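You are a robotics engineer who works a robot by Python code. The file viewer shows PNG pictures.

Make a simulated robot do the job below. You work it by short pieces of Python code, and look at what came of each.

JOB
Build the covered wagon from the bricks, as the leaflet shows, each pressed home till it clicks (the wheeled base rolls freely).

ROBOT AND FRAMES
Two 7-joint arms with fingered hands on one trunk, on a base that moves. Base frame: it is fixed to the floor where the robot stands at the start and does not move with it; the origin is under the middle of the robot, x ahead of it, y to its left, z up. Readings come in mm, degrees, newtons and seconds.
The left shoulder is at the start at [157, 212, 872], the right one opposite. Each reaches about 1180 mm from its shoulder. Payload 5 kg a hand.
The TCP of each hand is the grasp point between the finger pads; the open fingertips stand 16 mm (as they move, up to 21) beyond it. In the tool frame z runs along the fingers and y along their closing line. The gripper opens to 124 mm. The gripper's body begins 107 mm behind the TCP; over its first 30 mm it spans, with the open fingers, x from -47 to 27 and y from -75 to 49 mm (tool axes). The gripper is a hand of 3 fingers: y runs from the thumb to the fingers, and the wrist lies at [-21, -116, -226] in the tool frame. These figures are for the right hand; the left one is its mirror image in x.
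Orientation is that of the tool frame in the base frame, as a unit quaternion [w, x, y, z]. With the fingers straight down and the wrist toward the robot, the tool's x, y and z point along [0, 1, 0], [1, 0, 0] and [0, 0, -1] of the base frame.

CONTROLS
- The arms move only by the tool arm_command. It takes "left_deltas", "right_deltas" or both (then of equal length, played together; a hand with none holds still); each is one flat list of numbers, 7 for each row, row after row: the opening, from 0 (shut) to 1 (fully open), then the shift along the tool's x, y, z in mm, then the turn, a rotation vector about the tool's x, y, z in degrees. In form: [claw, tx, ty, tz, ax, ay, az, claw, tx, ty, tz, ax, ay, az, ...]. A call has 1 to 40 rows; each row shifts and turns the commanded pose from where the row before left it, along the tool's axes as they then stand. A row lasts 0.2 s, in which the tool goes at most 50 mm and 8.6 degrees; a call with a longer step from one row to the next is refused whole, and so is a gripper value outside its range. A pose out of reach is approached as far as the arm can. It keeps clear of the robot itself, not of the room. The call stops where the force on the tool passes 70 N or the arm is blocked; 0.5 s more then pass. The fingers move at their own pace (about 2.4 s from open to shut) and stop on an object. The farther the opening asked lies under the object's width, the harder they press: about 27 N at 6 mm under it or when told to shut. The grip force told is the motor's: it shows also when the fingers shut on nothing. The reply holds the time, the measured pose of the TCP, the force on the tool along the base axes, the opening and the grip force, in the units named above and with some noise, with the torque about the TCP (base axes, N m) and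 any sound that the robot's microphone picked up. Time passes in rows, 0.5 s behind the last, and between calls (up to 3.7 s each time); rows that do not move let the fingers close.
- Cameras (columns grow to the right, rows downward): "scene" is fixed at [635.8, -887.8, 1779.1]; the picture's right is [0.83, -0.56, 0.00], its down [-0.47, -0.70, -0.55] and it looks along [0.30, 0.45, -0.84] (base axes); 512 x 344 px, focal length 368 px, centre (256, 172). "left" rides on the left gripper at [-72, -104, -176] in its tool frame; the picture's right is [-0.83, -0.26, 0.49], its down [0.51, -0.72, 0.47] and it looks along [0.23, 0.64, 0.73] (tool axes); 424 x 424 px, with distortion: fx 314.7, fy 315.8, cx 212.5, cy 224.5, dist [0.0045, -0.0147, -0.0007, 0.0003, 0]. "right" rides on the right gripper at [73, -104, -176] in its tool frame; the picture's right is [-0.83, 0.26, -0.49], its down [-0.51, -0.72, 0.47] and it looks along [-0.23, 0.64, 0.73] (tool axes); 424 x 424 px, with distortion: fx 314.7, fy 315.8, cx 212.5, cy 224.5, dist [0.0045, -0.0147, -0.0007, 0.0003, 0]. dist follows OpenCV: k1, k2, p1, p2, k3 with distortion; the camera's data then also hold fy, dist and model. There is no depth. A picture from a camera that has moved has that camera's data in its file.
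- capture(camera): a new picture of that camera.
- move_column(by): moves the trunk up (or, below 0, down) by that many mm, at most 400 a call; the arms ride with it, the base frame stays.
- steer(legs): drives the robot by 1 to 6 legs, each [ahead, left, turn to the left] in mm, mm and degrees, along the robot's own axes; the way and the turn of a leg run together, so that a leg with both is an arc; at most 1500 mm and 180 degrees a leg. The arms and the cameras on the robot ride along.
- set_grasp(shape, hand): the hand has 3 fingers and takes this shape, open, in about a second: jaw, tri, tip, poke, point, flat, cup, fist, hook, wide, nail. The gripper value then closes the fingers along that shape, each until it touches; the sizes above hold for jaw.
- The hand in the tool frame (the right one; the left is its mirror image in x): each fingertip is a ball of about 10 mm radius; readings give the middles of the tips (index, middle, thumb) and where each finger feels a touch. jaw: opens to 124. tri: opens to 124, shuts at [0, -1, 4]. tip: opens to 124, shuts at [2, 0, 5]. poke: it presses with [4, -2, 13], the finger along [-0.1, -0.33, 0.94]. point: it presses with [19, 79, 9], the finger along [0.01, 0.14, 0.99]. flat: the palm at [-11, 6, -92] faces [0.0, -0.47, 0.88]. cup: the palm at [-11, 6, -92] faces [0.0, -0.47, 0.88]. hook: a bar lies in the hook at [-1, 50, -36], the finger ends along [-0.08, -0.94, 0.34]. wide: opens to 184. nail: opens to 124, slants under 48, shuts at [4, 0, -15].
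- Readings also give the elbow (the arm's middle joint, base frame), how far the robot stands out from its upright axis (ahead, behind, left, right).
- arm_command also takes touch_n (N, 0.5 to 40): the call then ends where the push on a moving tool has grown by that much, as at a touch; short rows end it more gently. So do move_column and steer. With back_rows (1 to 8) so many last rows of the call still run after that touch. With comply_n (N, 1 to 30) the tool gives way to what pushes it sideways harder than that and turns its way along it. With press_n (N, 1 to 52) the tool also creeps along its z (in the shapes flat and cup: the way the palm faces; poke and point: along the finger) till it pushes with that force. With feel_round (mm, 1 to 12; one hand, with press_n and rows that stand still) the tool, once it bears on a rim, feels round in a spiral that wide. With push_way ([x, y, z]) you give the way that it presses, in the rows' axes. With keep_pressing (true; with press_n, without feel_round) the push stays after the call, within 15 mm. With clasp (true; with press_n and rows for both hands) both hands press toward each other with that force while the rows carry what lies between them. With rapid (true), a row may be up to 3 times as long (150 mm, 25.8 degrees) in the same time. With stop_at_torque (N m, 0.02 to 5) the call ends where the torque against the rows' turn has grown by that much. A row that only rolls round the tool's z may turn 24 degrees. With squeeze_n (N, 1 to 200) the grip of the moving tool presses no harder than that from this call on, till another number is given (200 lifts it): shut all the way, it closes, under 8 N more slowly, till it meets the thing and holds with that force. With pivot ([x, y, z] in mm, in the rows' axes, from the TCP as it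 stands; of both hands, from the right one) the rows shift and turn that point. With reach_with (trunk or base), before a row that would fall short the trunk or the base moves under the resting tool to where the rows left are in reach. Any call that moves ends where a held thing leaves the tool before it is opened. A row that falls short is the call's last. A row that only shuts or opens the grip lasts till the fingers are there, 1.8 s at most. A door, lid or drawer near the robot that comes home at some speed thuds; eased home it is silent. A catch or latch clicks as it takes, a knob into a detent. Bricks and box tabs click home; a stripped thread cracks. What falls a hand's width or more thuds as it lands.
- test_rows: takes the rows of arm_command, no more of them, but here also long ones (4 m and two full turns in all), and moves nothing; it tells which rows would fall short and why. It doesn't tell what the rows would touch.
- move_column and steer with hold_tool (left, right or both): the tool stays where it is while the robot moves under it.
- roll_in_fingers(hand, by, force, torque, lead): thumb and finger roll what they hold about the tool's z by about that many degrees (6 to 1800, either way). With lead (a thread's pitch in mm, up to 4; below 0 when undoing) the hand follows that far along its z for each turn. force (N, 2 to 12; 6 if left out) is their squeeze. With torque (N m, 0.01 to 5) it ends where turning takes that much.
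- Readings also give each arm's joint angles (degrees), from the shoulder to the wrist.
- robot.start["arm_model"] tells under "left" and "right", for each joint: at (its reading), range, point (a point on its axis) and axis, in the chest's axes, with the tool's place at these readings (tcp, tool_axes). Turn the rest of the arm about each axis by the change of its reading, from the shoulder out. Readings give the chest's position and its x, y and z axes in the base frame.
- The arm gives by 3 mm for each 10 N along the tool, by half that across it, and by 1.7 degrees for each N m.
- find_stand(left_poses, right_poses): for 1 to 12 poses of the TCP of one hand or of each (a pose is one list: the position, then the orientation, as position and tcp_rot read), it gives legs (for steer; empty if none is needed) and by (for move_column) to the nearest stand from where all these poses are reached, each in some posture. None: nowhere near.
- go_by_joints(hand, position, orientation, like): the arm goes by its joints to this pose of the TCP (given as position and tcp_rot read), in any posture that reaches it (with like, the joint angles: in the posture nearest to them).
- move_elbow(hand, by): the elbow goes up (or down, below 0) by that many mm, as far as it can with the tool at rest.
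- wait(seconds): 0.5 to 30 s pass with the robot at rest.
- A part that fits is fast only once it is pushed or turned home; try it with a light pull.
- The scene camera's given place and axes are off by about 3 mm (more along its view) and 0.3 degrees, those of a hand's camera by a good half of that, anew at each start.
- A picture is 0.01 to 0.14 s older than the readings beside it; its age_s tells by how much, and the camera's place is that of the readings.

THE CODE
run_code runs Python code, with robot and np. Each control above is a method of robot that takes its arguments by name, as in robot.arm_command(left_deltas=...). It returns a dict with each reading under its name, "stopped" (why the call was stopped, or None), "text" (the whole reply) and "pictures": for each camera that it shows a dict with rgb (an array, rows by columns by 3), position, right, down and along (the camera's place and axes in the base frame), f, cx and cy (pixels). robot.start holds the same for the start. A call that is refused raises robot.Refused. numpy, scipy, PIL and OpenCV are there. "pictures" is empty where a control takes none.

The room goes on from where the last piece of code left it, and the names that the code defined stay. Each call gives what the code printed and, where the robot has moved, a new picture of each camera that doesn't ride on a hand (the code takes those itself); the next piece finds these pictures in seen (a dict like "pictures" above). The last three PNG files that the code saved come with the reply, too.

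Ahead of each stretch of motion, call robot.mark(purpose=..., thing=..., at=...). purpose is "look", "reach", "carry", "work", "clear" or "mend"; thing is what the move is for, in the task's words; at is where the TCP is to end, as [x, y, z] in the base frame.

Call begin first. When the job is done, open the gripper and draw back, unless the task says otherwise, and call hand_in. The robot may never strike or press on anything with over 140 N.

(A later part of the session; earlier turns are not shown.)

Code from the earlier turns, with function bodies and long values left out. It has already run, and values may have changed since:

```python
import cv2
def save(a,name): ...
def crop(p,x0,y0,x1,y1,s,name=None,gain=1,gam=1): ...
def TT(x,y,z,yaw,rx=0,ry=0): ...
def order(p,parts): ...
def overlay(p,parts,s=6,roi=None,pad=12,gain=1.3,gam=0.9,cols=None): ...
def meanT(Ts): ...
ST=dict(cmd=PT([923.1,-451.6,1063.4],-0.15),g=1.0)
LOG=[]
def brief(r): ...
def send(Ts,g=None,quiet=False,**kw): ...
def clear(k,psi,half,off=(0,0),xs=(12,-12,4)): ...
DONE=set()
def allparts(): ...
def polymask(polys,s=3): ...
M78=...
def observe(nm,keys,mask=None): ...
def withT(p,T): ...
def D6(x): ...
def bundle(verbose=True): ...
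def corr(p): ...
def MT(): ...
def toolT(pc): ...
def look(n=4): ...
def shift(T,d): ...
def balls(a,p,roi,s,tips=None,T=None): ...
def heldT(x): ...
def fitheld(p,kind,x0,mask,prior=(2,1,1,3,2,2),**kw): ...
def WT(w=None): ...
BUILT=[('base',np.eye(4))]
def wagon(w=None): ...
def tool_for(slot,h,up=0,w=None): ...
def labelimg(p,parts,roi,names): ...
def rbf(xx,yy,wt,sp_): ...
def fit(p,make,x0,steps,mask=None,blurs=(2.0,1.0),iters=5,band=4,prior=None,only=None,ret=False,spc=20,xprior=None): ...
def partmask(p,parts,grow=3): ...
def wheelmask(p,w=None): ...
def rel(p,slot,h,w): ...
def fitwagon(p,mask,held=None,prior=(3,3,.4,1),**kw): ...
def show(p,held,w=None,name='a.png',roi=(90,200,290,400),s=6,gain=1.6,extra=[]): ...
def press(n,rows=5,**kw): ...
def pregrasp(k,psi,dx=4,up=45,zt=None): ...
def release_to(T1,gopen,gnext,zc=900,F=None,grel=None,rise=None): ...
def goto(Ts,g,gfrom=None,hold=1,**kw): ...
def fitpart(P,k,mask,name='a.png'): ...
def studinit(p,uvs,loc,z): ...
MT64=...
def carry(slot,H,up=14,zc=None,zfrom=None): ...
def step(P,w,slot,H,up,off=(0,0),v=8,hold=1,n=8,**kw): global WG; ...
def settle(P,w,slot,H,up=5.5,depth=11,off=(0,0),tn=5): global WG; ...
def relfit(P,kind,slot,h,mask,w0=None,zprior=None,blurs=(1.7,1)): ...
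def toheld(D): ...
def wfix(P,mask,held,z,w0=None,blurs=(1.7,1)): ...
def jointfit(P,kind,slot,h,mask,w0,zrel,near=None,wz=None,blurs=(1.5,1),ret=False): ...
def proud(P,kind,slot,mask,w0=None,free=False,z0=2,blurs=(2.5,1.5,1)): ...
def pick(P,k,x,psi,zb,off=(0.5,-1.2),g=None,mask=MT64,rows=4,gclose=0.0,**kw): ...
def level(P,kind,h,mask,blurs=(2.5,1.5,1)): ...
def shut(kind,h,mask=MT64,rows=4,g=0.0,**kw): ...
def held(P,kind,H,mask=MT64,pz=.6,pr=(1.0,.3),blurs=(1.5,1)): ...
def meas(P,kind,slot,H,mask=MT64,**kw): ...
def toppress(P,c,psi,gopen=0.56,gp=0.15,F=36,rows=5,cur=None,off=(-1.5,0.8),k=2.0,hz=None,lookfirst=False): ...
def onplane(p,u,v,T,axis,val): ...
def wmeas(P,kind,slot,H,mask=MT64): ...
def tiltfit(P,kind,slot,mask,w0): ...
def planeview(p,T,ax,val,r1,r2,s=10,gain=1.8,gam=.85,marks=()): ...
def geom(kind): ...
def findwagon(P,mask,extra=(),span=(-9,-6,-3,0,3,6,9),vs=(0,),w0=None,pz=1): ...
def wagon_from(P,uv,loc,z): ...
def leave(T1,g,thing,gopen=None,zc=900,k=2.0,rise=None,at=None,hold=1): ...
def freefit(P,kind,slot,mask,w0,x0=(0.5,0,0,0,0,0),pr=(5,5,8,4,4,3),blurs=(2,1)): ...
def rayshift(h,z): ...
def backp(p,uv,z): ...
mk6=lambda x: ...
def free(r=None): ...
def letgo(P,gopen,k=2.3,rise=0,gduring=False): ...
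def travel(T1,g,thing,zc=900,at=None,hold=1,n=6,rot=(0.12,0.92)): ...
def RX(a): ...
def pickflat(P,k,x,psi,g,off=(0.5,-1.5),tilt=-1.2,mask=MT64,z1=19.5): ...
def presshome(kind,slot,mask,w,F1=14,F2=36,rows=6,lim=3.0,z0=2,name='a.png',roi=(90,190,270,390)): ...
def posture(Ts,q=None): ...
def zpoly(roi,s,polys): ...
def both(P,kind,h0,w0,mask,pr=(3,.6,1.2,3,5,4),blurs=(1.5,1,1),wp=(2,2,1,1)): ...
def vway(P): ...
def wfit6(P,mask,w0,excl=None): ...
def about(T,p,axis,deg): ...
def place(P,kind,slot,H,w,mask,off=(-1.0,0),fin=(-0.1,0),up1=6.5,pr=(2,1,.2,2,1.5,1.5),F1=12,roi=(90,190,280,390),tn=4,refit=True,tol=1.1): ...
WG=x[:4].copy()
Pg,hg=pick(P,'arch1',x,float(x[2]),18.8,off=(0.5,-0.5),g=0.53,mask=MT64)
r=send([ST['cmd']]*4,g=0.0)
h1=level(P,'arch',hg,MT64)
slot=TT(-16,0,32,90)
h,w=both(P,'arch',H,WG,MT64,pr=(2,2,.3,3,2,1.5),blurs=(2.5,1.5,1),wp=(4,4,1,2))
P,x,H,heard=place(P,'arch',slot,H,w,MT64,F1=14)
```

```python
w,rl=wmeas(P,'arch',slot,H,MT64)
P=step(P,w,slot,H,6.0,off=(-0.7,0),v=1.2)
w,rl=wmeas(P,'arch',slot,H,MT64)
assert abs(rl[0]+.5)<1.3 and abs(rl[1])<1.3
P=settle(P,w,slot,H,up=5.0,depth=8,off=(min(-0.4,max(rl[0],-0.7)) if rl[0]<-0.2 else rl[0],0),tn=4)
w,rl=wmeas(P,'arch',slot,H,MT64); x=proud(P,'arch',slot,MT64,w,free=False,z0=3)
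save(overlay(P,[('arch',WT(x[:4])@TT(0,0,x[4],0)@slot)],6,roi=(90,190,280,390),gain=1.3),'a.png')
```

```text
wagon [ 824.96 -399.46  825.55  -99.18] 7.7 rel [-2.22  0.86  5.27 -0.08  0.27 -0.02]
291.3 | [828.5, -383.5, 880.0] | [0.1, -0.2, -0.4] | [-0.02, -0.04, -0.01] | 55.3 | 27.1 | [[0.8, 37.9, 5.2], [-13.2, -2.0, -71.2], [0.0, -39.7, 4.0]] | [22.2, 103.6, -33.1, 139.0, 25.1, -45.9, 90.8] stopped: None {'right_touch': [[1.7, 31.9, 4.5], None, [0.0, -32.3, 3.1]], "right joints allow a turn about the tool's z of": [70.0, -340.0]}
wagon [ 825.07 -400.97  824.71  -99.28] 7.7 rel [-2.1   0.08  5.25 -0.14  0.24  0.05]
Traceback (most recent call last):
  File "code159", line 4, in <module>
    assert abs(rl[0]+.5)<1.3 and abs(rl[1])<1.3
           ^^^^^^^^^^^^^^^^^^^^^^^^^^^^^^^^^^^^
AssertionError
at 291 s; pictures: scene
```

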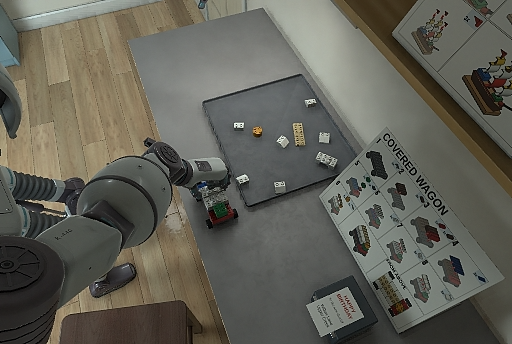

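```python
H=rayshift(H,18.2)
rl=rel(P,slot,H,w); print(rl)
ST['cmd']=toolT(P); Rw=WT(w)[:3,:3]; T1=shift(ST['cmd'],[0,0,2.5]); T2=shift(T1,Rw@[-0.7-rl[0],-rl[1],0])
r=send([T1,meanT([T1,T2]),T2,T2]); P=look(8); WG=w.copy()
w,rl=wmeas(P,'arch',slot,H,MT64); h,w2=both(P,'arch',H,w,MT64,pr=(2,1,.2,2,1.5,1.5))
```

```text
[-1.92  0.34  4.77 -0.14  0.24  0.05]
292.2 | [827.5, -387.1, 882.5] | [-0.5, 0.6, -0.5] | [-0.03, -0.01, -0.01] | 55.3 | 27.5 | [[0.8, 37.9, 5.2], [-13.2, -2.0, -71.2], [0.0, -39.7, 4.0]] | [22.4, 104.2, -33.4, 139.0, 25.3, -45.4, 91.0] stopped: None {'right_touch': [[0.8, 31.2, 4.5], None, [0.4, -31.4, 2.7]], "right joints allow a turn about the tool's z of": [70.0, -360.0]}
wagon [ 824.99 -401.79  825.24  -99.34] 7.4 rel [-0.19  0.48  6.86 -0.16  0.2   0.03]
wagon [ 824.97 -401.78  825.34  -99.31] held [ 0.55  0.57 18.21  0.46 -0.93 -0.24] [0.06 0.12 0.15 0.1  0.19 0.22] 10.0 rel [-0.13  0.56  6.75 -0.08  0.04 -0.12]
at 292 s; pictures: scene
```

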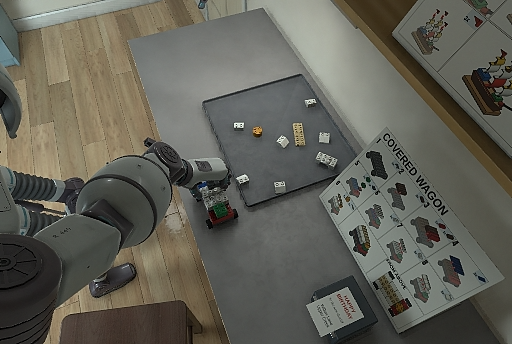

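```python
def down(P,kind,slot,H,w,mask,rl,fin=(0,0),F1=14,tol=1.1,roi=(90,190,280,390),tn=4,gain=1.3):
    P=settle(P,w,slot,H,up=max(rl[2]-1.2,5.0),depth=10,off=fin,tn=tn)
    w,rl=wmeas(P,kind,slot,H,mask); x=proud(P,kind,slot,mask,w,free=False,z0=3); heard=ST['r'].get('heard')
    if abs(rl[0])<tol and abs(rl[1])<tol and F1:
        r=press(F1,4); P=look(8); heard=r.get('heard'); x=proud(P,kind,slot,mask,w,free=False,z0=min(x[4],1.5))
    save(overlay(P,[(kind,WT(x[:4])@TT(0,0,x[4],0)@slot)],6,roi=roi,gain=gain),'a.png'); print('HEARD',heard)
    return P,x,heard
P,x,heard=down(P,'arch',slot,H,w,MT64,rl,fin=(-0.3,0.15))
```

```text
[825.6, -384.4, 880.2] [-0.5, 0.0, 1.3] [0.0, 0.04, 0.01] None stopped in row 4 (right hand): the force on the tool changed by as much as was asked; the commanded pose now lies on the row's line, as far along as the tool got
wagon [ 825.14 -400.16  825.82  -99.3 ] 7.4 rel [-0.48 -1.03  4.42  0.04 -0.36  0.02]
wagon [ 825.38 -400.15  825.08  -99.63] part up [2.72] [0.12] 10.0
294.8 | [826.3, -384.4, 878.0] | [-1.1, 1.1, 13.8] | [0.02, 0.09, 0.0] | 54.8 | 26.6 | [[-0.9, 37.5, 5.4], [-13.2, -2.0, -71.2], [0.8, -38.9, 4.4]] | [22.1, 103.2, -33.2, 139.1, 24.4, -46.8, 90.6] stopped: None {'left_mean force': [-0.16, -0.14, 0.14], 'right_mean force': [-0.4, 0.14, 10.2], 'right_touch': [[0.0, 31.6, 5.9], None, [1.0, -31.6, 4.3]], "right joints allow a turn about the tool's z of": [70.0, -340.0]}
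wagon [ 825.96 -399.66  824.27  -99.71] part up [2.89] [0.13] 10.3
HEARD None
at 295 s; pictures: scene, a.png
```

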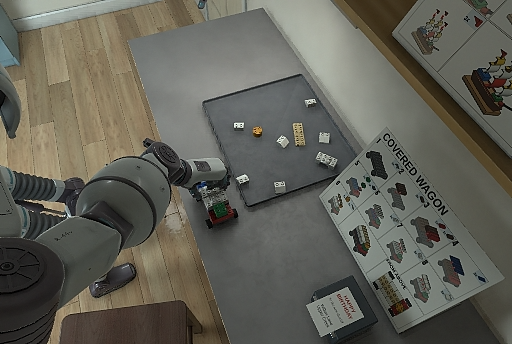

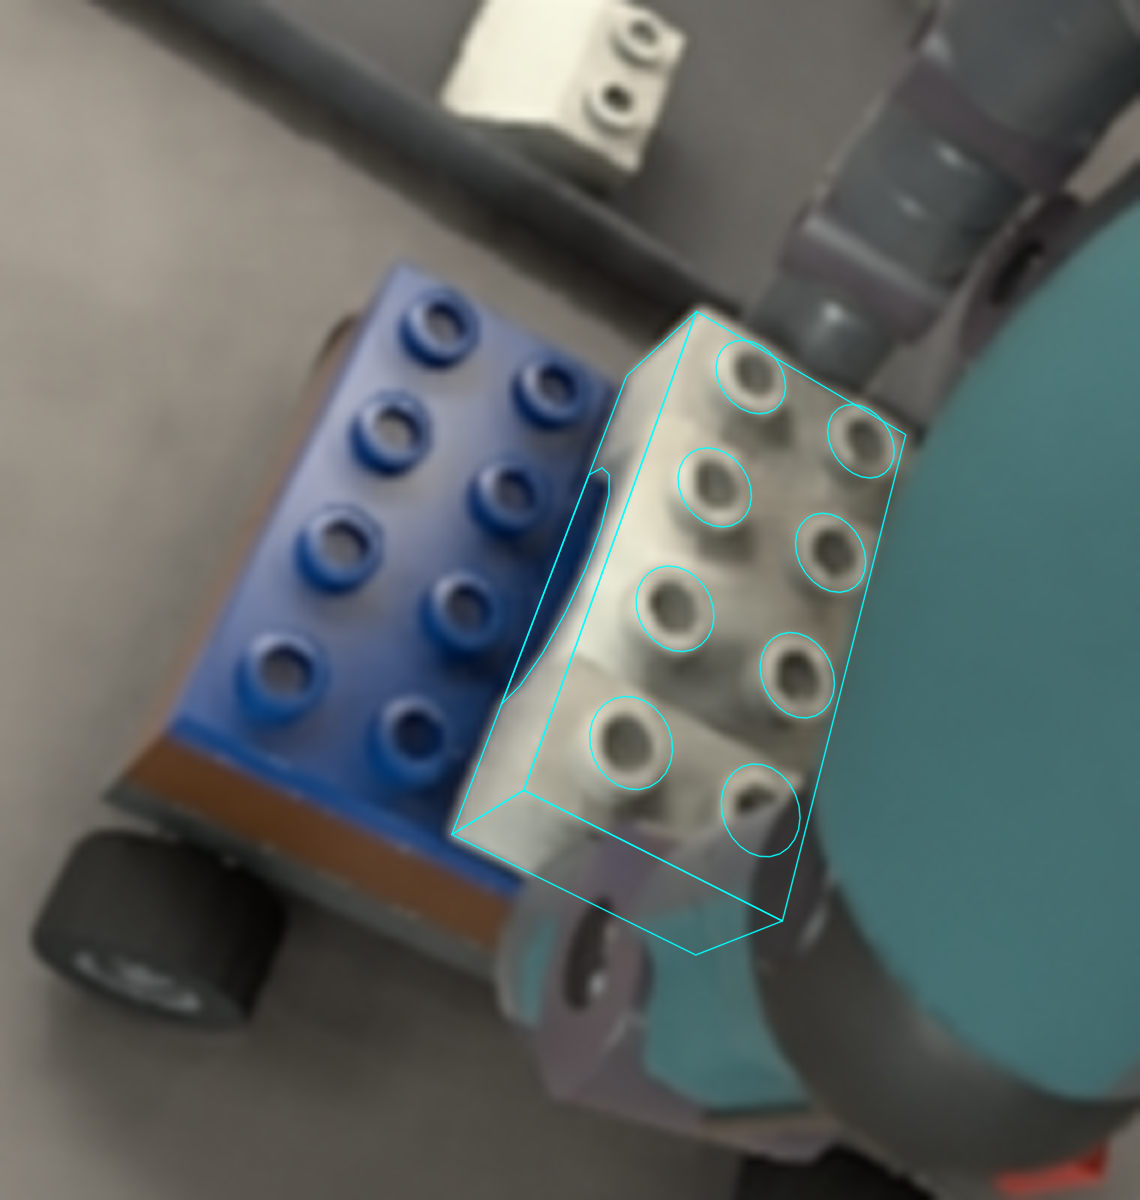

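```python
WG=x[:4].copy()
h,w=both(P,'arch',H,WG,MT64,pr=(2,1,.3,2,2,2))
xx,mkp=freefit(P,'arch',slot,MT64,w,(4,0,0,0,-1,0))
```

```text
wagon [ 825.74 -399.71  825.13  -99.32] held [ 0.49  0.73 18.01 -0.76 -1.6  -0.13] [0.09 0.14 0.15 0.12 0.22 0.24] 9.9 rel [-0.53 -0.8   4.15  0.07 -1.2  -1.2 ]
wagon [ 825.78 -399.68  825.29  -99.23] up,roll,pitch,du,dv,yaw [ 3.67  0.21 -1.12 -0.42 -0.54 -1.28] [0.19 0.24 0.22 0.08 0.14 0.13] 9.9
at 295 s; pictures: none, as the robot has not moved
```

```python
r=robot.arm_command(right_deltas=[0,0,0,0,0,0,0]+[0,-0.2,0.5,0,0,0,-0.5]*2+[0,0,0,0,0,0,0],press_n=6); ST['r']=r; LOG.append(r); brief(r)
P=look(8); h,w=both(P,'arch',h,w,MT64,pr=(2,1,.3,2,2,2))
rl=rel(P,slot,h,w)
if r.get('heard') is None and rl[2]<3.7:
    r=press(14,4); P=look(8); h,w=both(P,'arch',h,w,MT64,pr=(2,1,.5,2,2,2))
```

```text
295.9 | [826.8, -385.6, 879.1] | [-0.6, 0.2, 2.4] | [0.05, 0.03, 0.04] | 54.8 | 27.2 | [[-0.9, 37.5, 5.4], [-13.2, -2.0, -71.2], [0.8, -38.9, 4.4]] | [22.1, 103.6, -33.3, 138.9, 24.5, -45.8, 89.9] stopped: None {'right_touch': [[-0.1, 32.2, 5.0], None, [0.0, -31.5, 4.1]], "right joints allow a turn about the tool's z of": [70.0, -360.0]}
wagon [ 825.   -401.55  826.54  -99.38] held [ 0.79  0.36 17.82 -0.48 -0.89 -0.15] [0.07 0.13 0.17 0.1  0.21 0.21] 9.8 rel [-0.2  -0.1   3.37  0.05 -0.53  0.11]
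297.0 | [826.4, -385.9, 876.8] | [-0.6, -0.3, 9.8] | [0.05, 0.01, -0.05] | 54.8 | 27.2 | [[-0.9, 37.5, 5.4], [-13.2, -2.0, -71.2], [-0.2, -39.7, 4.4]] | [22.0, 103.1, -33.5, 138.7, 23.9, -45.9, 90.0] stopped: None {'left_mean force': [0.04, 0.16, 0.07], 'right_mean force': [-0.98, 0.08, 8.63], 'right_touch': [[-0.6, 32.0, 4.9], None, [0.3, -31.9, 3.4]], "right joints allow a turn about the tool's z of": [70.0, -360.0]}
wagon [ 825.25 -400.11  825.96  -99.36] held [ 0.38  1.06 17.89 -0.22 -0.32 -0.81] [0.1  0.17 0.2  0.13 0.27 0.26] 9.8 rel [0.09 0.53 0.18 0.84 0.06 0.27]
at 297 s; pictures: scene
```

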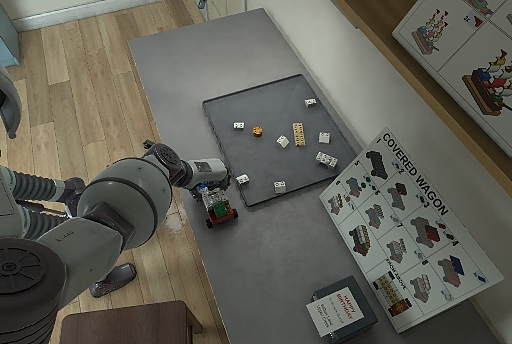

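```python
r=press(19,4); P=look(8); x=proud(P,'arch',slot,MT64,w,free=False,z0=0)
save(overlay(P,[('arch',WT(x[:4])@TT(0,0,x[4],0)@slot)],6,roi=(90,190,280,390),gain=1.3),'a.png')
```

```text
298.1 | [826.7, -383.8, 875.1] | [-1.7, 0.0, 18.2] | [0.02, 0.12, -0.04] | 54.9 | 27.1 | [[-0.9, 37.5, 5.4], [-13.2, -2.0, -71.2], [-0.2, -39.7, 4.4]] | [21.8, 102.6, -33.2, 138.6, 24.1, -46.2, 89.5] stopped: None {'left_mean force': [-0.08, -0.09, -0.08], 'right_mean force': [-1.96, 0.25, 15.02], 'right_touch': [[-0.1, 32.1, 5.2], None, [0.6, -32.3, 3.3]], "right joints allow a turn about the tool's z of": [100.0, -330.0], 'heard': 'click'}
wagon [ 825.72 -399.24  826.58  -99.3 ] part up [-0.22] [0.1] 10.4
at 298 s; pictures: scene, a.png
```

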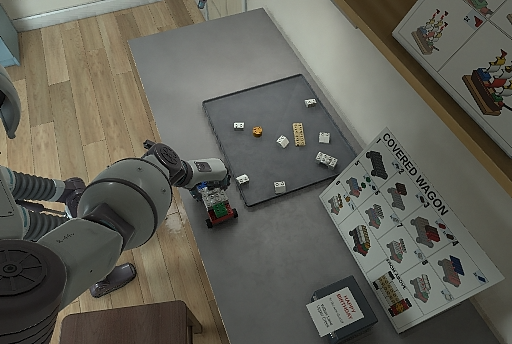

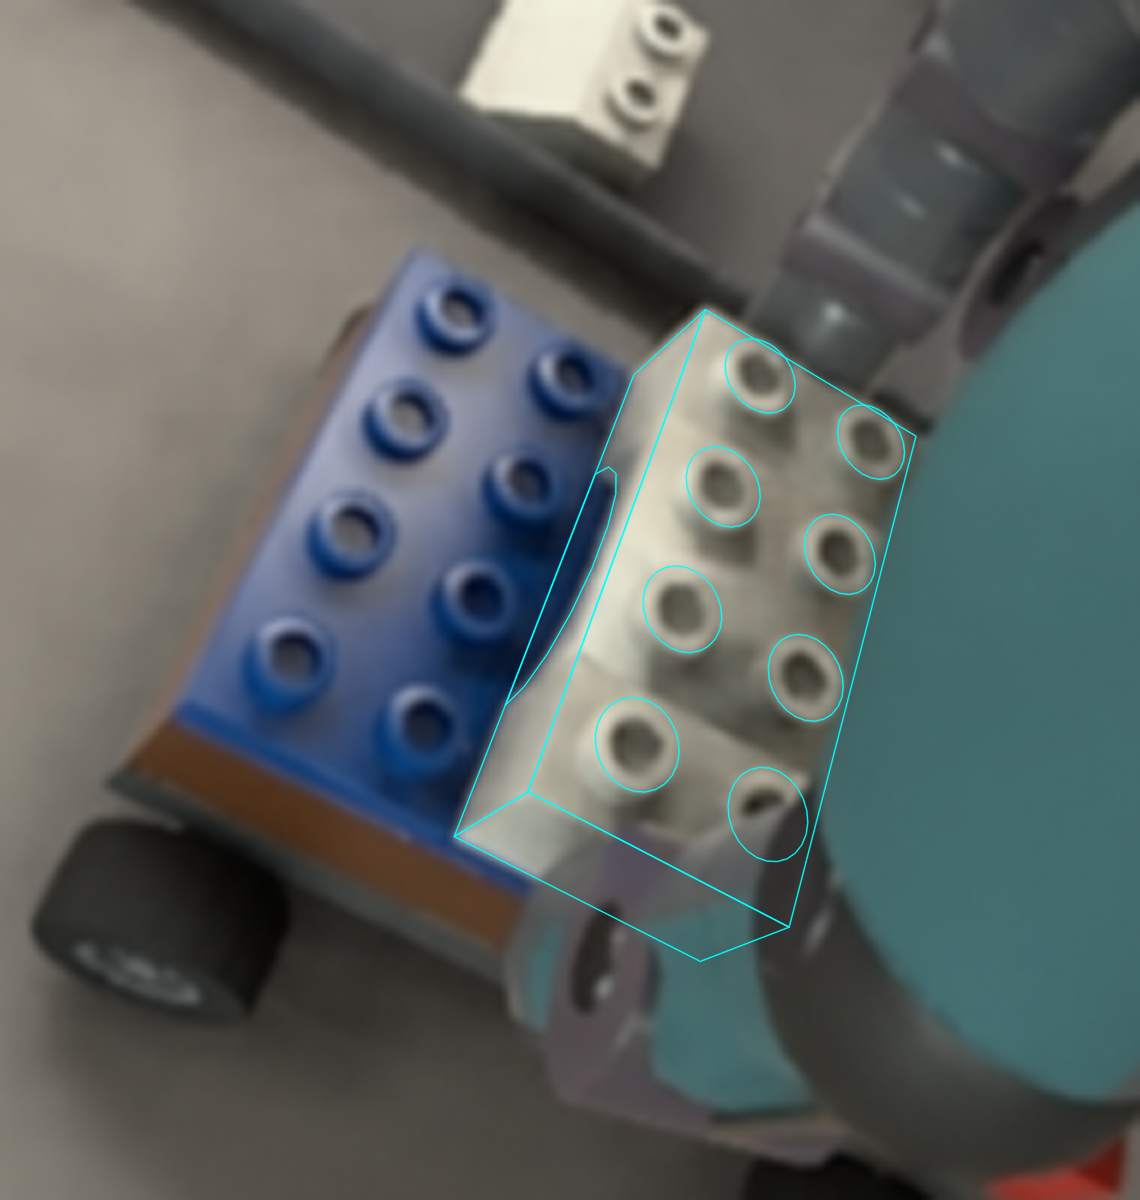

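```python
BUILT.append(('arch',slot)); DONE.add('arch1'); WG=x[:4].copy(); WG[2]=825.8
print(clear('arch3',-64,35,xs=(0,0,0)))
letgo(P,0.56)
P=travel(pregrasp('arch3',-64,-3,up=40),0.55,'white arch',zc=920)
x=fitpart(P,'arch3',M78)
save(crop(P,0,0,424,424,2,gain=1.4),'b.png')
```

```text
[('i', np.float64(89.9), 's2'), ('m', np.float64(89.9), 's2'), ('t', np.float64(38.2), 'tan')]
letgo [826.2, -385.3, 875.3] [-0.1, -0.6, 0.2] 69.8 None None
None None None [0.1, 0.0, -0.7] [67.1, 38.5, -30.1, 79.6, 12.9, -95.4, 74.0] aim [1197.1 -460.3  863.4  -64.     0.     0. ] is [1200.2 -461.4  862.8  -64.     0.2    0.2]
arch3 [1199.8 -459.   -64. ] -> [1200.45 -460.15  -63.33] [0.04 0.05 0.12] 7.8
at 304 s; pictures: scene, a.png, b.png
```

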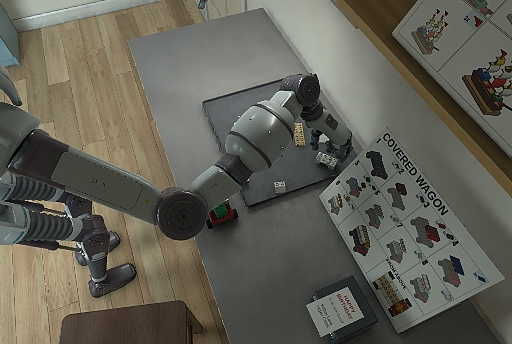

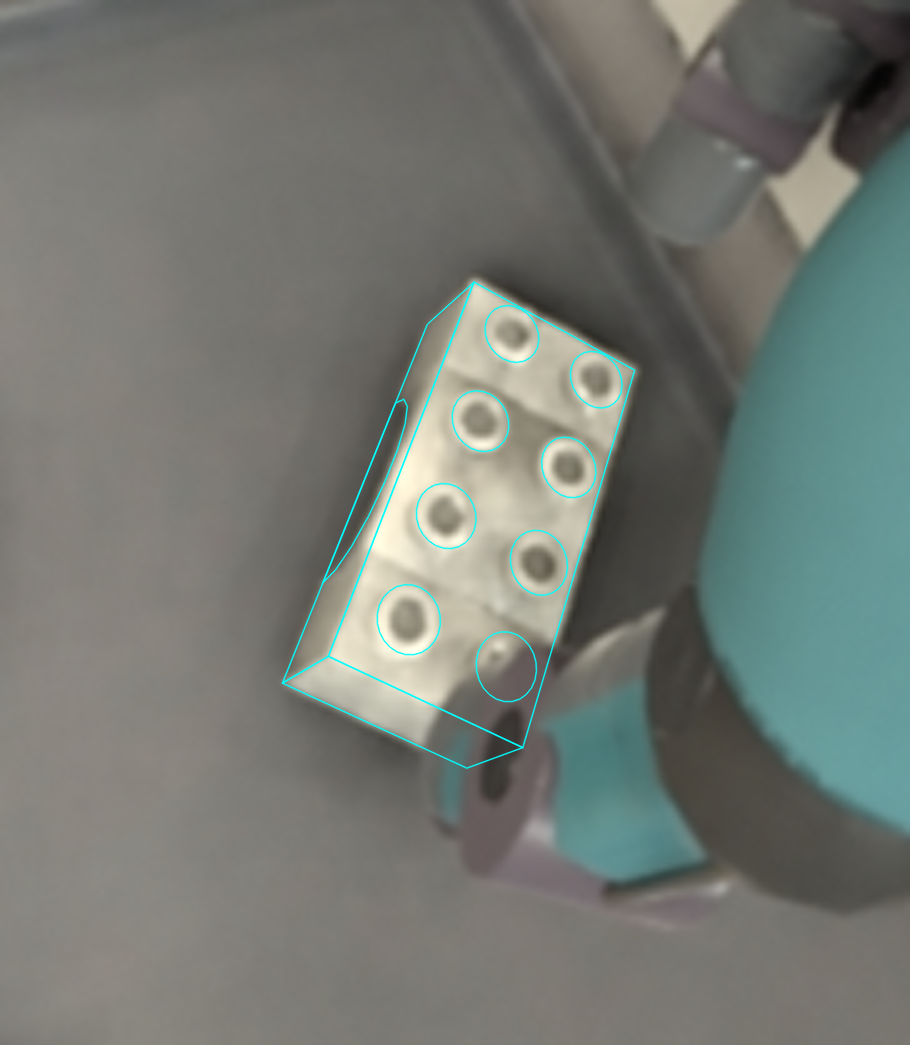

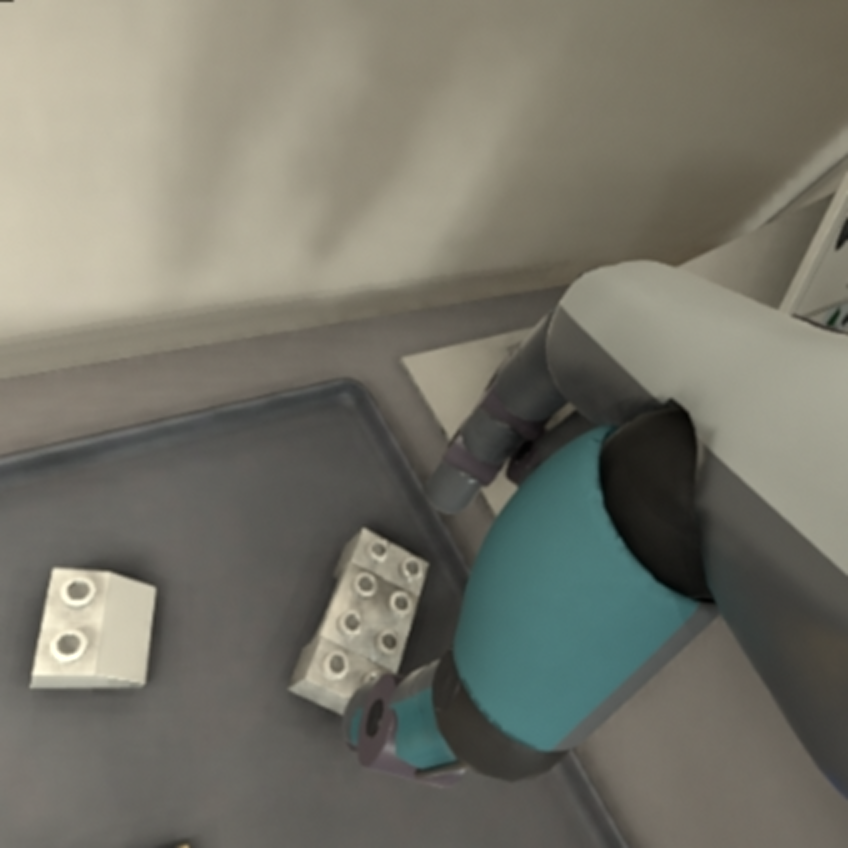

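```python
Pg,hg=pick(P,'arch3',x,float(x[2]),18.5,off=(2.8,-0.5),g=0.53,mask=MT64)
assert abs(hg[0]-2.8)<2.5 and abs(hg[1]+0.5)<3.5 and abs(ST['r']['right_contact_force'][2])<4
r=send([ST['cmd']]*4,g=0.0); P=look(8)
h1=level(P,'arch',hg,MT64)
assert 46<r['right_grip_width']<60 and r['right_finger_force']>20
H=h1.copy(); H[4:]=0
slot=TT(-48,0,32,90)
P=carry(TT(-4.0,0,0,0)@slot,H,up=14,zc=925,zfrom=915)
assert ST['r']['stopped'] is None
h,w=both(P,'arch',H,WG,MT64,pr=(2,2,.3,3,2,1.5),blurs=(2.5,1.5,1),wp=(4,4,1,2))
save(overlay(P,wagon(w)[:2]+wagon(w)[5:6]+wagon(w)[-1:]+[('arch',toolT(P)@heldT(h))],5,roi=(90,190,330,424),gain=1.4),'a.png')
```

```text
down [-0.3, 0.2, 0.4] [[0.2, 41.7, 4.5], [-13.6, -4.2, -57.1], [0.0, -42.7, 4.4]]
on tray: by height [ 3.79 -0.3  18.94  0.25  0.33  0.09] 6.8 by scale [ 3.79 -0.3  18.94  0.25  0.33  0.09] 6.8
306.7 | [1196.6, -462.7, 822.2] | [-0.9, -0.4, 0.5] | [-0.01, 0.02, 0.01] | 55.5 | 27.5 | [[1.2, 38.2, 5.1], [-12.9, -4.4, -68.4], [0.4, -38.8, 4.3]] | [65.0, 37.7, -30.4, 77.8, 11.6, -92.1, 74.6] stopped: None {'left_mean force': [-0.16, -0.12, -0.1], 'right_mean force': [0.03, 0.13, -0.16], 'right_touch': [[0.4, 31.9, 4.9], None, [0.2, -32.5, 3.6]], "right joints allow a turn about the tool's z of": [50.0, -150.0]}
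on tray: by height [ 4.2   0.78 18.89  1.24  0.31  0.11] 7.2 by scale [ 4.6   0.07 17.61  1.27  0.31  0.11] 7.2
310.9 | [830.5, -350.6, 890.4] | [0.3, 0.2, -0.7] | [-0.04, -0.04, 0.0] | 55.1 | 26.5 | [[0.0, 38.5, 5.2], [-12.7, -3.1, -70.7], [0.4, -38.8, 4.3]] | [-7.4, 72.9, 13.1, 141.6, 33.6, -69.6, 61.7] stopped: None {'right_touch': [[0.1, 31.7, 5.3], None, [1.1, -31.0, 4.3]], "right joints allow a turn about the tool's z of": [50.0, -240.0]}
aim [ 832.9  -352.17  890.05  -10.56    0.      0.  ] is [ 831.59 -351.6   890.19  -10.76    0.24    0.01]
wagon [ 822.41 -398.85  828.68  -98.54] held [ 3.94  0.74 18.15  0.16 -0.6   0.23] [0.06 0.11 0.14 0.08 0.16 0.17] 10.5 rel [-4.    2.88 11.36 -0.48 -0.59 -2.06]
at 311 s; pictures: scene, a.png
```

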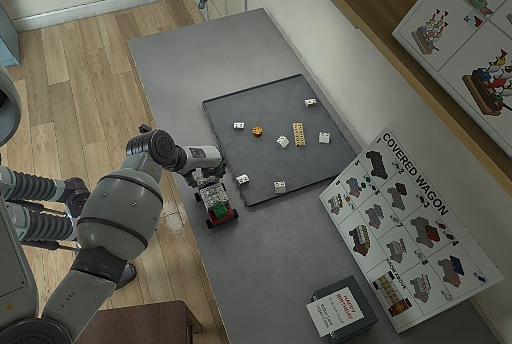

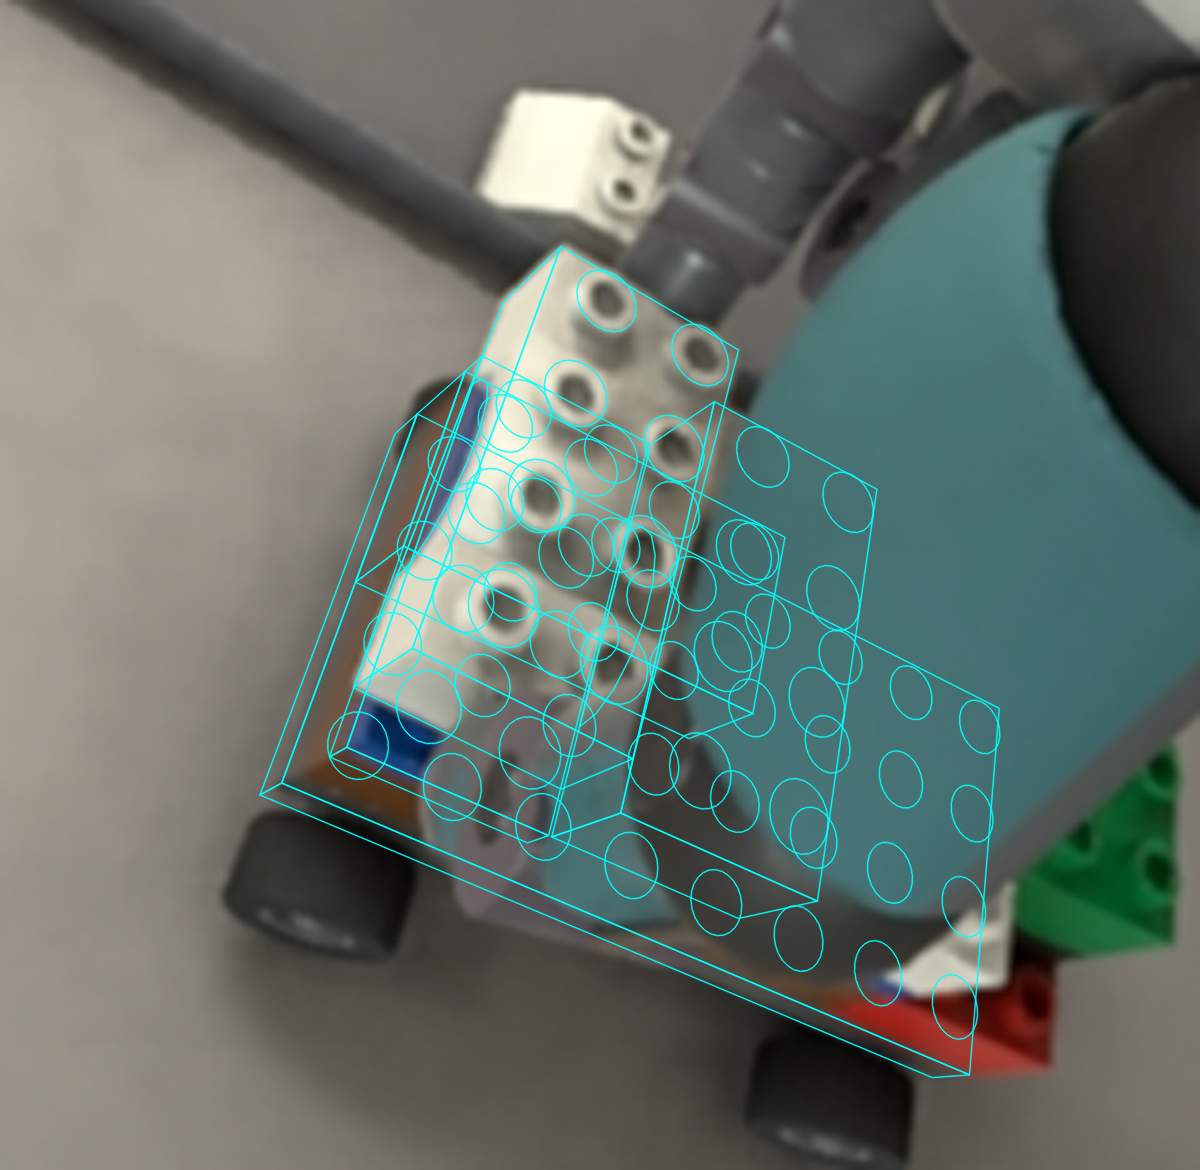

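```python
P=look(12)
MA=zpoly((90,190),5,[[(612,265),(660,170),(770,10),(800,-300),(1700,-300),(1700,1200),(1500,1200),(1300,700),(1200,730),(1030,870),(960,940),(860,1000),(780,995),(690,965),(560,950),(460,925),(410,840),(420,765),(490,680),(560,680),(660,650),(680,540),(735,400),(745,345),(700,330)]])
vis=crop(P,0,0,424,424,2,gain=1.4).copy(); mm=cv2.resize(MA.astype(np.uint8),(848,848),interpolation=cv2.INTER_NEAREST); m2=cv2.resize(MT64.astype(np.uint8),(848,848),interpolation=cv2.INTER_NEAREST)
vis=np.ascontiguousarray(vis.astype(np.uint8))
for m_,c_ in((mm,(255,0,0)),(m2,(255,255,0))): cv2.drawContours(vis,cv2.findContours(1-m_,cv2.RETR_LIST,cv2.CHAIN_APPROX_SIMPLE)[0],-1,c_,1)
save(vis,'b.png')
h,w=both(P,'arch',h,WG,MA,pr=(2,2,.3,3,2,1.5),blurs=(2.5,1.5,1),wp=(4,4,2,2))
w2,rl=wmeas(P,'arch',slot,h,MA)
def outline(P,parts,s,roi,gain=1.4):
    a=np.ascontiguousarray(crop(P,*roi,s,gain=gain,gam=.9).astype(np.uint8)); L=labelimg(P,order(P,parts),roi,{}); L=cv2.resize(L.astype(np.float32),(a.shape[1],a.shape[0]),interpolation=cv2.INTER_NEAREST)
    e=np.zeros(L.shape,bool); e[1:]|=L[1:]!=L[:-1]; e[:,1:]|=L[:,1:]!=L[:,:-1]; a[e]=(0,255,255); return a
save(outline(P,wagon(w)+[('arch',toolT(P)@heldT(h))],5,(110,220,340,424)),'a.png')
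```

```text
wagon [ 822.25 -398.67  828.76  -98.39] held [ 3.92  0.97 18.16  0.26 -0.55 -0.22] [0.06 0.09 0.12 0.07 0.15 0.15] 10.3 rel [-3.82  3.42 11.27 -0.03 -0.54 -2.11]
wagon [ 822.71 -399.88  827.71  -98.57] 5.9 rel [-4.96  2.61 12.32 -0.03 -0.54 -1.92]
at 311 s; pictures: b.png, a.png
```

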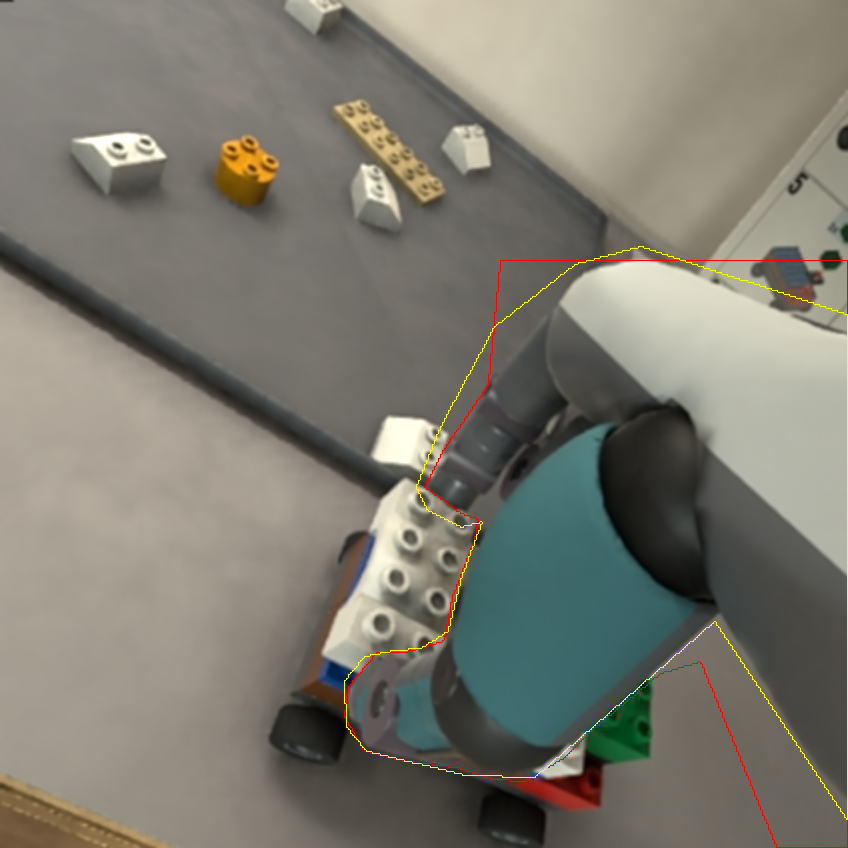

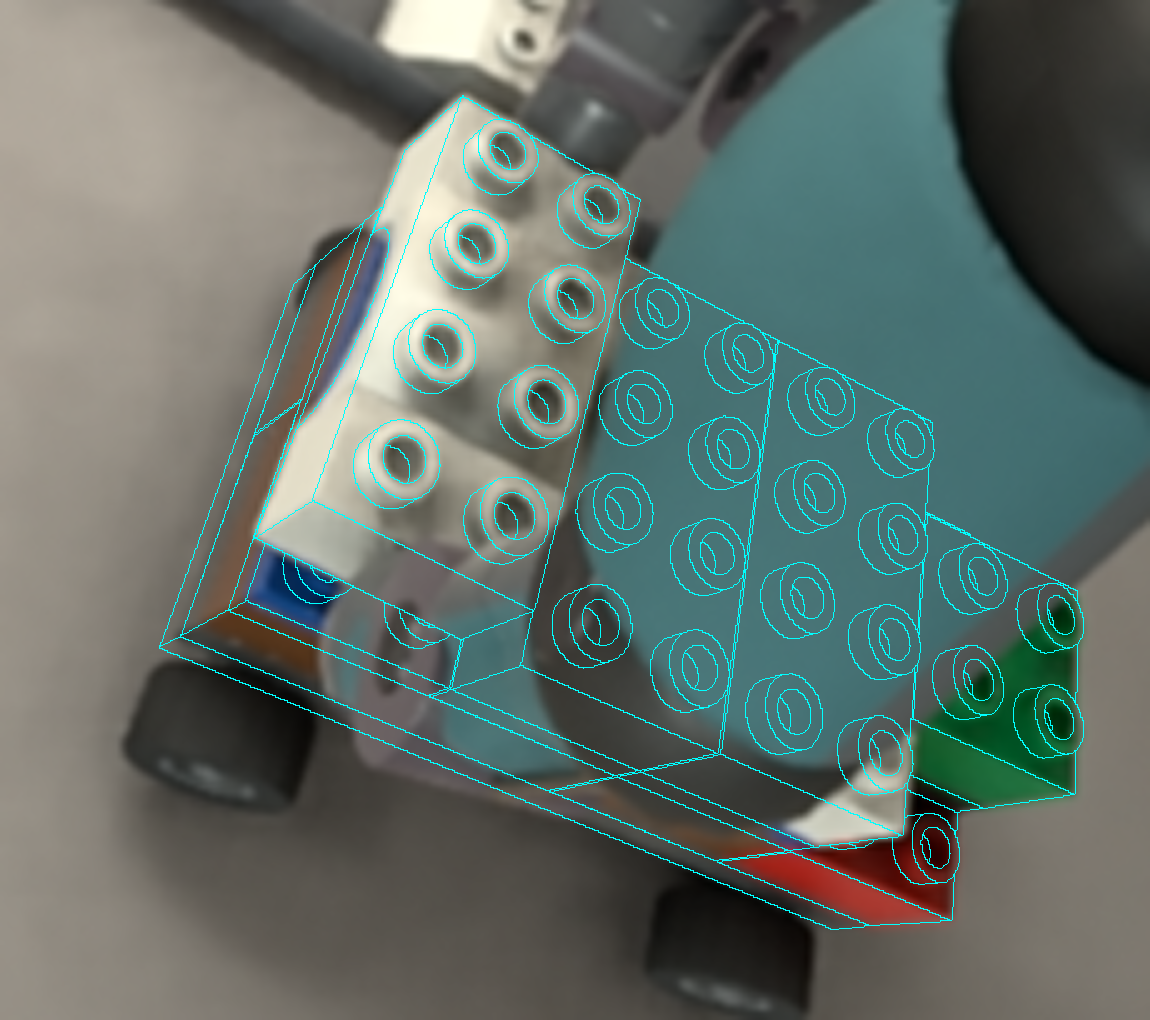

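```python
for st in ([825.7,-399.2,825.8,-99.3],[824,-401,826.5,-99],[822.7,-399.9,827.7,-98.6]):
    WG=np.array(st); w2,inf=fitwagon(P,MA,('arch',h),prior=(5,5,3,2),blurs=(1.5,1,1),iters=8); print(w2.round(2),inf['sd'],inf['rms'],rel(P,slot,h,w2))
save(outline(P,wagon(w2)+[('arch',toolT(P)@heldT(h))],5,(110,220,340,424),gain=1.7),'a.png')
save(np.hstack([outline(P,wagon(w2)+[('arch',toolT(P)@heldT(h))],9,(130,255,195,365),gain=2),crop(P,130,255,195,365,9,gain=2).astype(np.uint8)]),'b.png')
```

```text
[ 822.21 -398.29  829.17  -98.33] [0.04 0.1  0.11 0.06] 5.9 [-3.45  3.57 10.86 -0.03 -0.54 -2.17]
[ 823.7  -402.06  825.71  -99.13] [0.05 0.08 0.09 0.05] 5.2 [-6.98  0.78 14.32 -0.02 -0.54 -1.37]
[ 823.77 -402.29  825.5   -99.21] [0.04 0.09 0.11 0.05] 5.1 [-7.19  0.6  14.53 -0.02 -0.54 -1.29]
at 311 s; pictures: a.png, b.png
```

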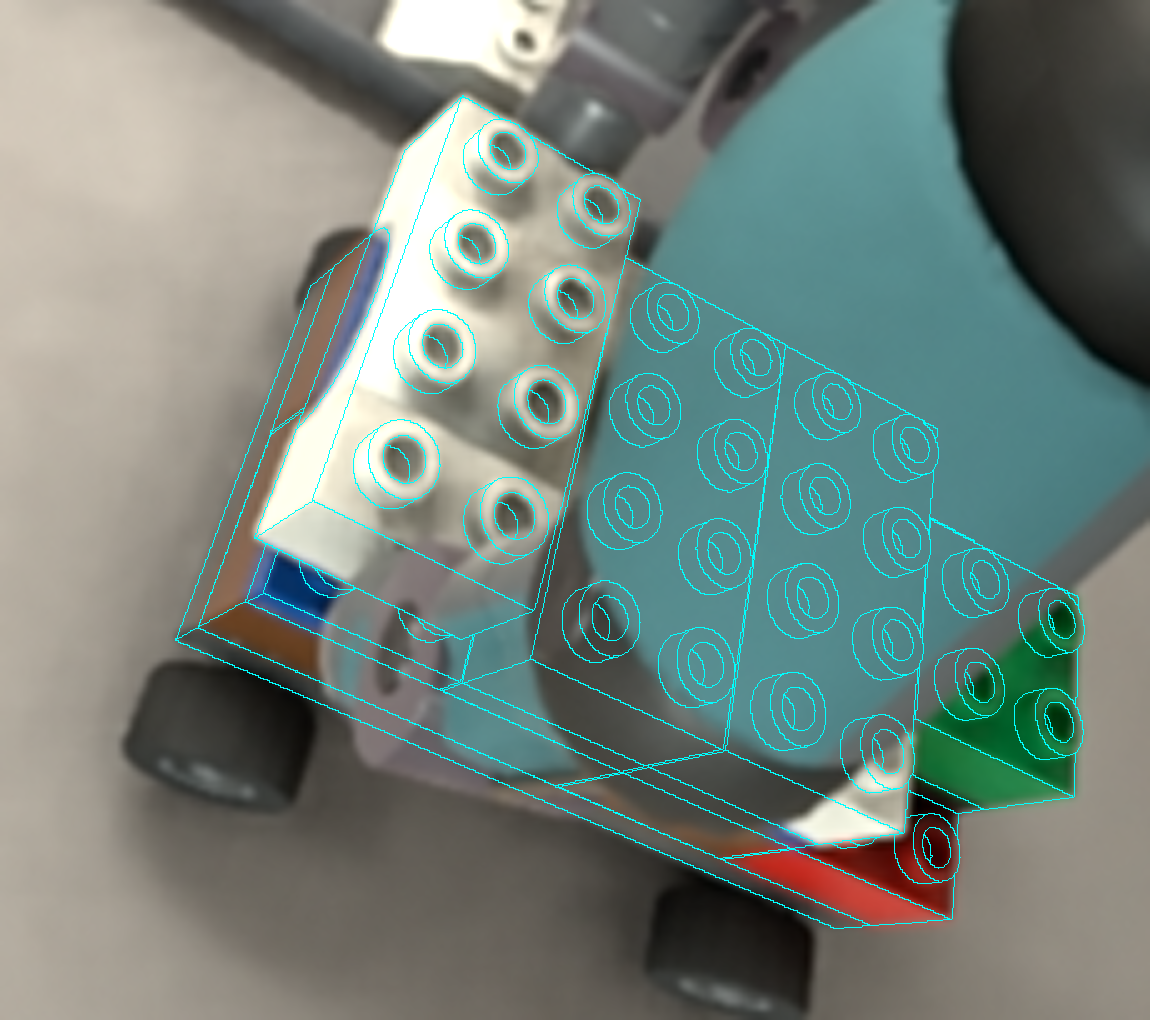

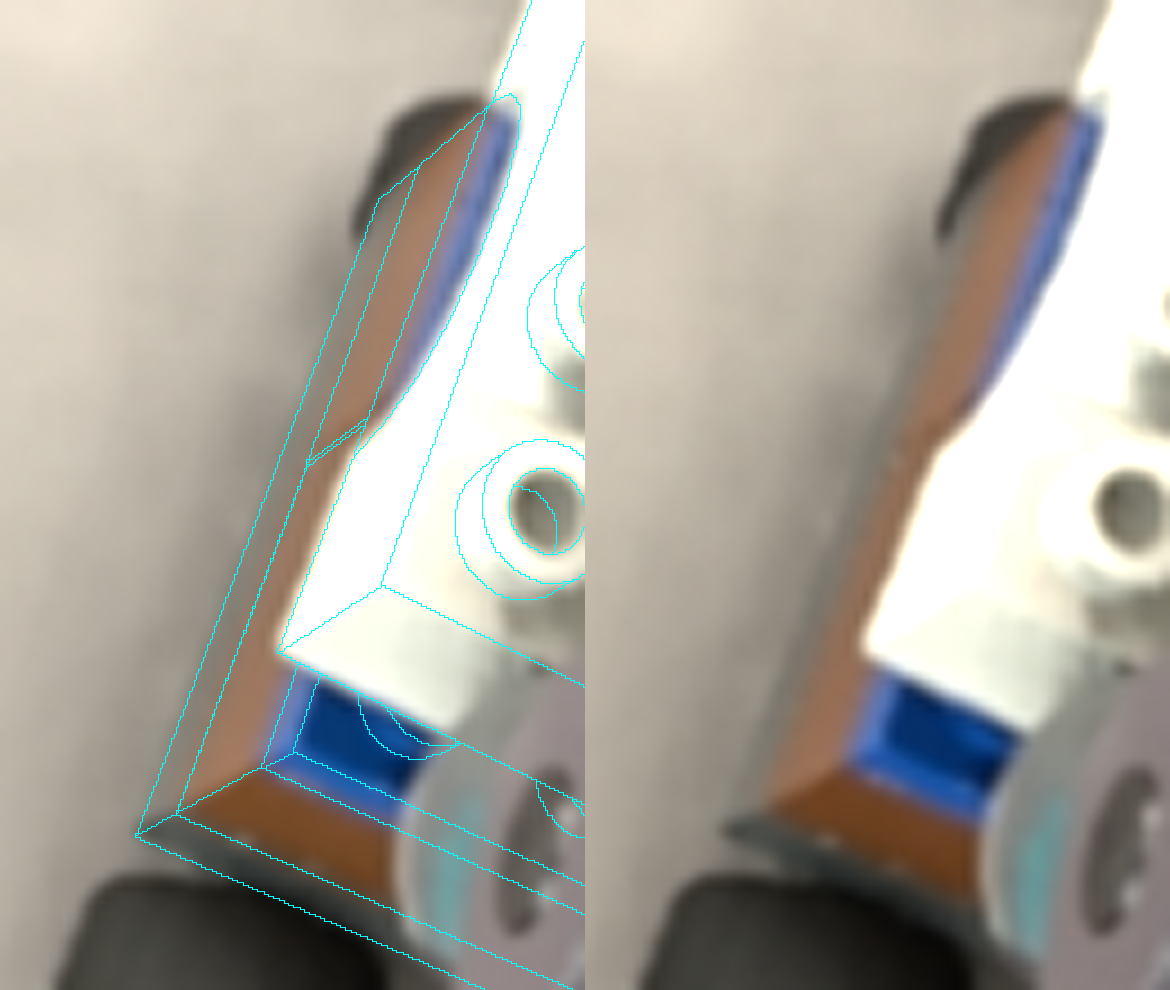

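```python
def wmeas(P,kind,slot,H,mask=MT64,starts=(0,2.5,-2.5)):
    global WG
    W0=WG.copy(); out=[]
    for du in starts:
        WG=W0+np.r_[WT(W0)[:2,0]*du,0,0]; w,inf=fitwagon(P,mask,(kind,H),prior=(4,4,1.2,1.5),blurs=(2,1.2,1)); out.append((inf['rms'],w))
    WG=W0; rms,w=min(out,key=lambda t:t[0]); rl=rel(P,slot,H,w); print('wagon',w.round(2),[o[0] for o in out],'rel',rl); return w,rl
H=rayshift(h,17.8); w=w2.copy()
P=step(P,w,slot,H,7.3,off=(-1.0,0),v=4,hold=2)
w,rl=wmeas(P,'arch',slot,H,MA)
h=held(P,'arch',H,MA&partmask(P,wagon(w)[:1],0)|MA&~partmask(P,[('arch',toolT(P)@heldT(H))],0),pz=.1)
```

```text
312.1 | [828.9, -359.9, 881.4] | [0.4, 0.1, 0.4] | [0.0, 0.0, -0.02] | 55.1 | 27.1 | [[0.0, 38.5, 5.2], [-12.7, -3.1, -70.7], [0.4, -38.8, 4.3]] | [-11.2, 70.7, 16.5, 140.7, 33.8, -67.1, 57.9] stopped: None {'left_mean force': [0.14, 0.29, -0.31], 'right_mean force': [-0.18, 0.24, 0.49], 'right_touch': [[0.2, 32.6, 5.7], None, [-0.5, -30.9, 3.7]], "right joints allow a turn about the tool's z of": [60.0, -240.0]}
wagon [ 824.7  -403.69  825.19  -99.26] [5.3, 4.5, 5.9] rel [-1.15 -2.01  7.03  0.32 -0.14  0.28]
held [ 4.04  0.69 17.81  0.2  -0.71 -0.01] 12.6
at 312 s; pictures: scene
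```

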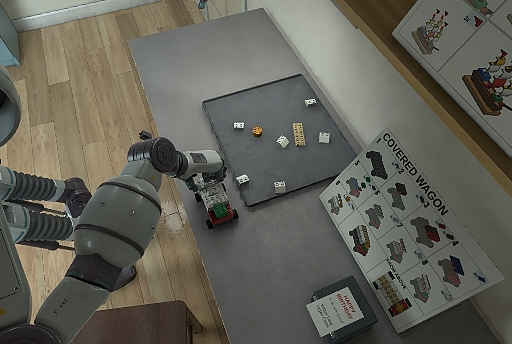

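```python
P=step(P,w,slot,H,6.0,off=(-0.6,0),v=3,hold=1)
w,rl=wmeas(P,'arch',slot,H,MA,starts=(0,1.5))
save(outline(P,wagon(w)+[('arch',toolT(P)@heldT(H))],5,(110,220,340,424),gain=1.5),'b.png')
if abs(rl[0]+.4)<1.2 and abs(rl[1])<1.2:
    P,x,heard=down(P,'arch',slot,H,w,MA,rl,fin=(-0.3,0.0),F1=12,roi=(110,220,300,424))
```

```text
312.8 | [831.7, -357.9, 879.9] | [-0.1, 0.2, -0.7] | [-0.04, 0.04, 0.01] | 55.1 | 27.0 | [[0.0, 38.5, 5.2], [-12.7, -3.1, -70.7], [0.4, -38.8, 4.3]] | [-10.2, 71.2, 15.6, 140.3, 34.2, -67.3, 58.6] stopped: None {'right_touch': [[0.0, 31.9, 4.8], None, [0.6, -30.9, 3.8]], "right joints allow a turn about the tool's z of": [60.0, -240.0]}
wagon [ 824.26 -402.85  824.12  -98.98] [4.5, 4.6] rel [-0.5   0.92  4.95 -0.17  0.01 -0.37]
[831.2, -359.1, 877.8] [1.2, 0.2, 0.6] [0.03, -0.05, 0.0] None stopped in row 5 (right hand): the force on the tool changed by as much as was asked; the commanded pose now lies on the row's line, as far along as the tool got
wagon [ 824.32 -400.7   825.55  -98.84] [4.7, 5.3, 5.3] rel [ 0.06  0.26  3.27 -0.13  0.2  -0.05]
wagon [ 824.39 -400.75  825.55  -98.99] part up [3.56] [0.09] 9.8
315.4 | [831.4, -358.1, 875.3] | [-0.3, 0.2, 8.6] | [-0.02, -0.01, 0.0] | 54.8 | 26.6 | [[0.0, 38.5, 5.2], [-12.7, -3.1, -70.7], [-0.3, -39.2, 3.3]] | [-10.2, 70.9, 14.9, 140.0, 33.5, -66.4, 58.1] stopped: None {'left_mean force': [0.23, -0.19, -0.06], 'right_mean force': [-0.02, 0.07, 7.6], 'right_touch': [[-0.3, 32.8, 5.1], None, [-0.7, -31.3, 2.4]], "right joints allow a turn about the tool's z of": [60.0, -240.0]}
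wagon [ 824.88 -400.19  825.19  -98.95] part up [0.78] [0.1] 9.7
HEARD None
at 315 s; pictures: scene, b.png, a.png
```

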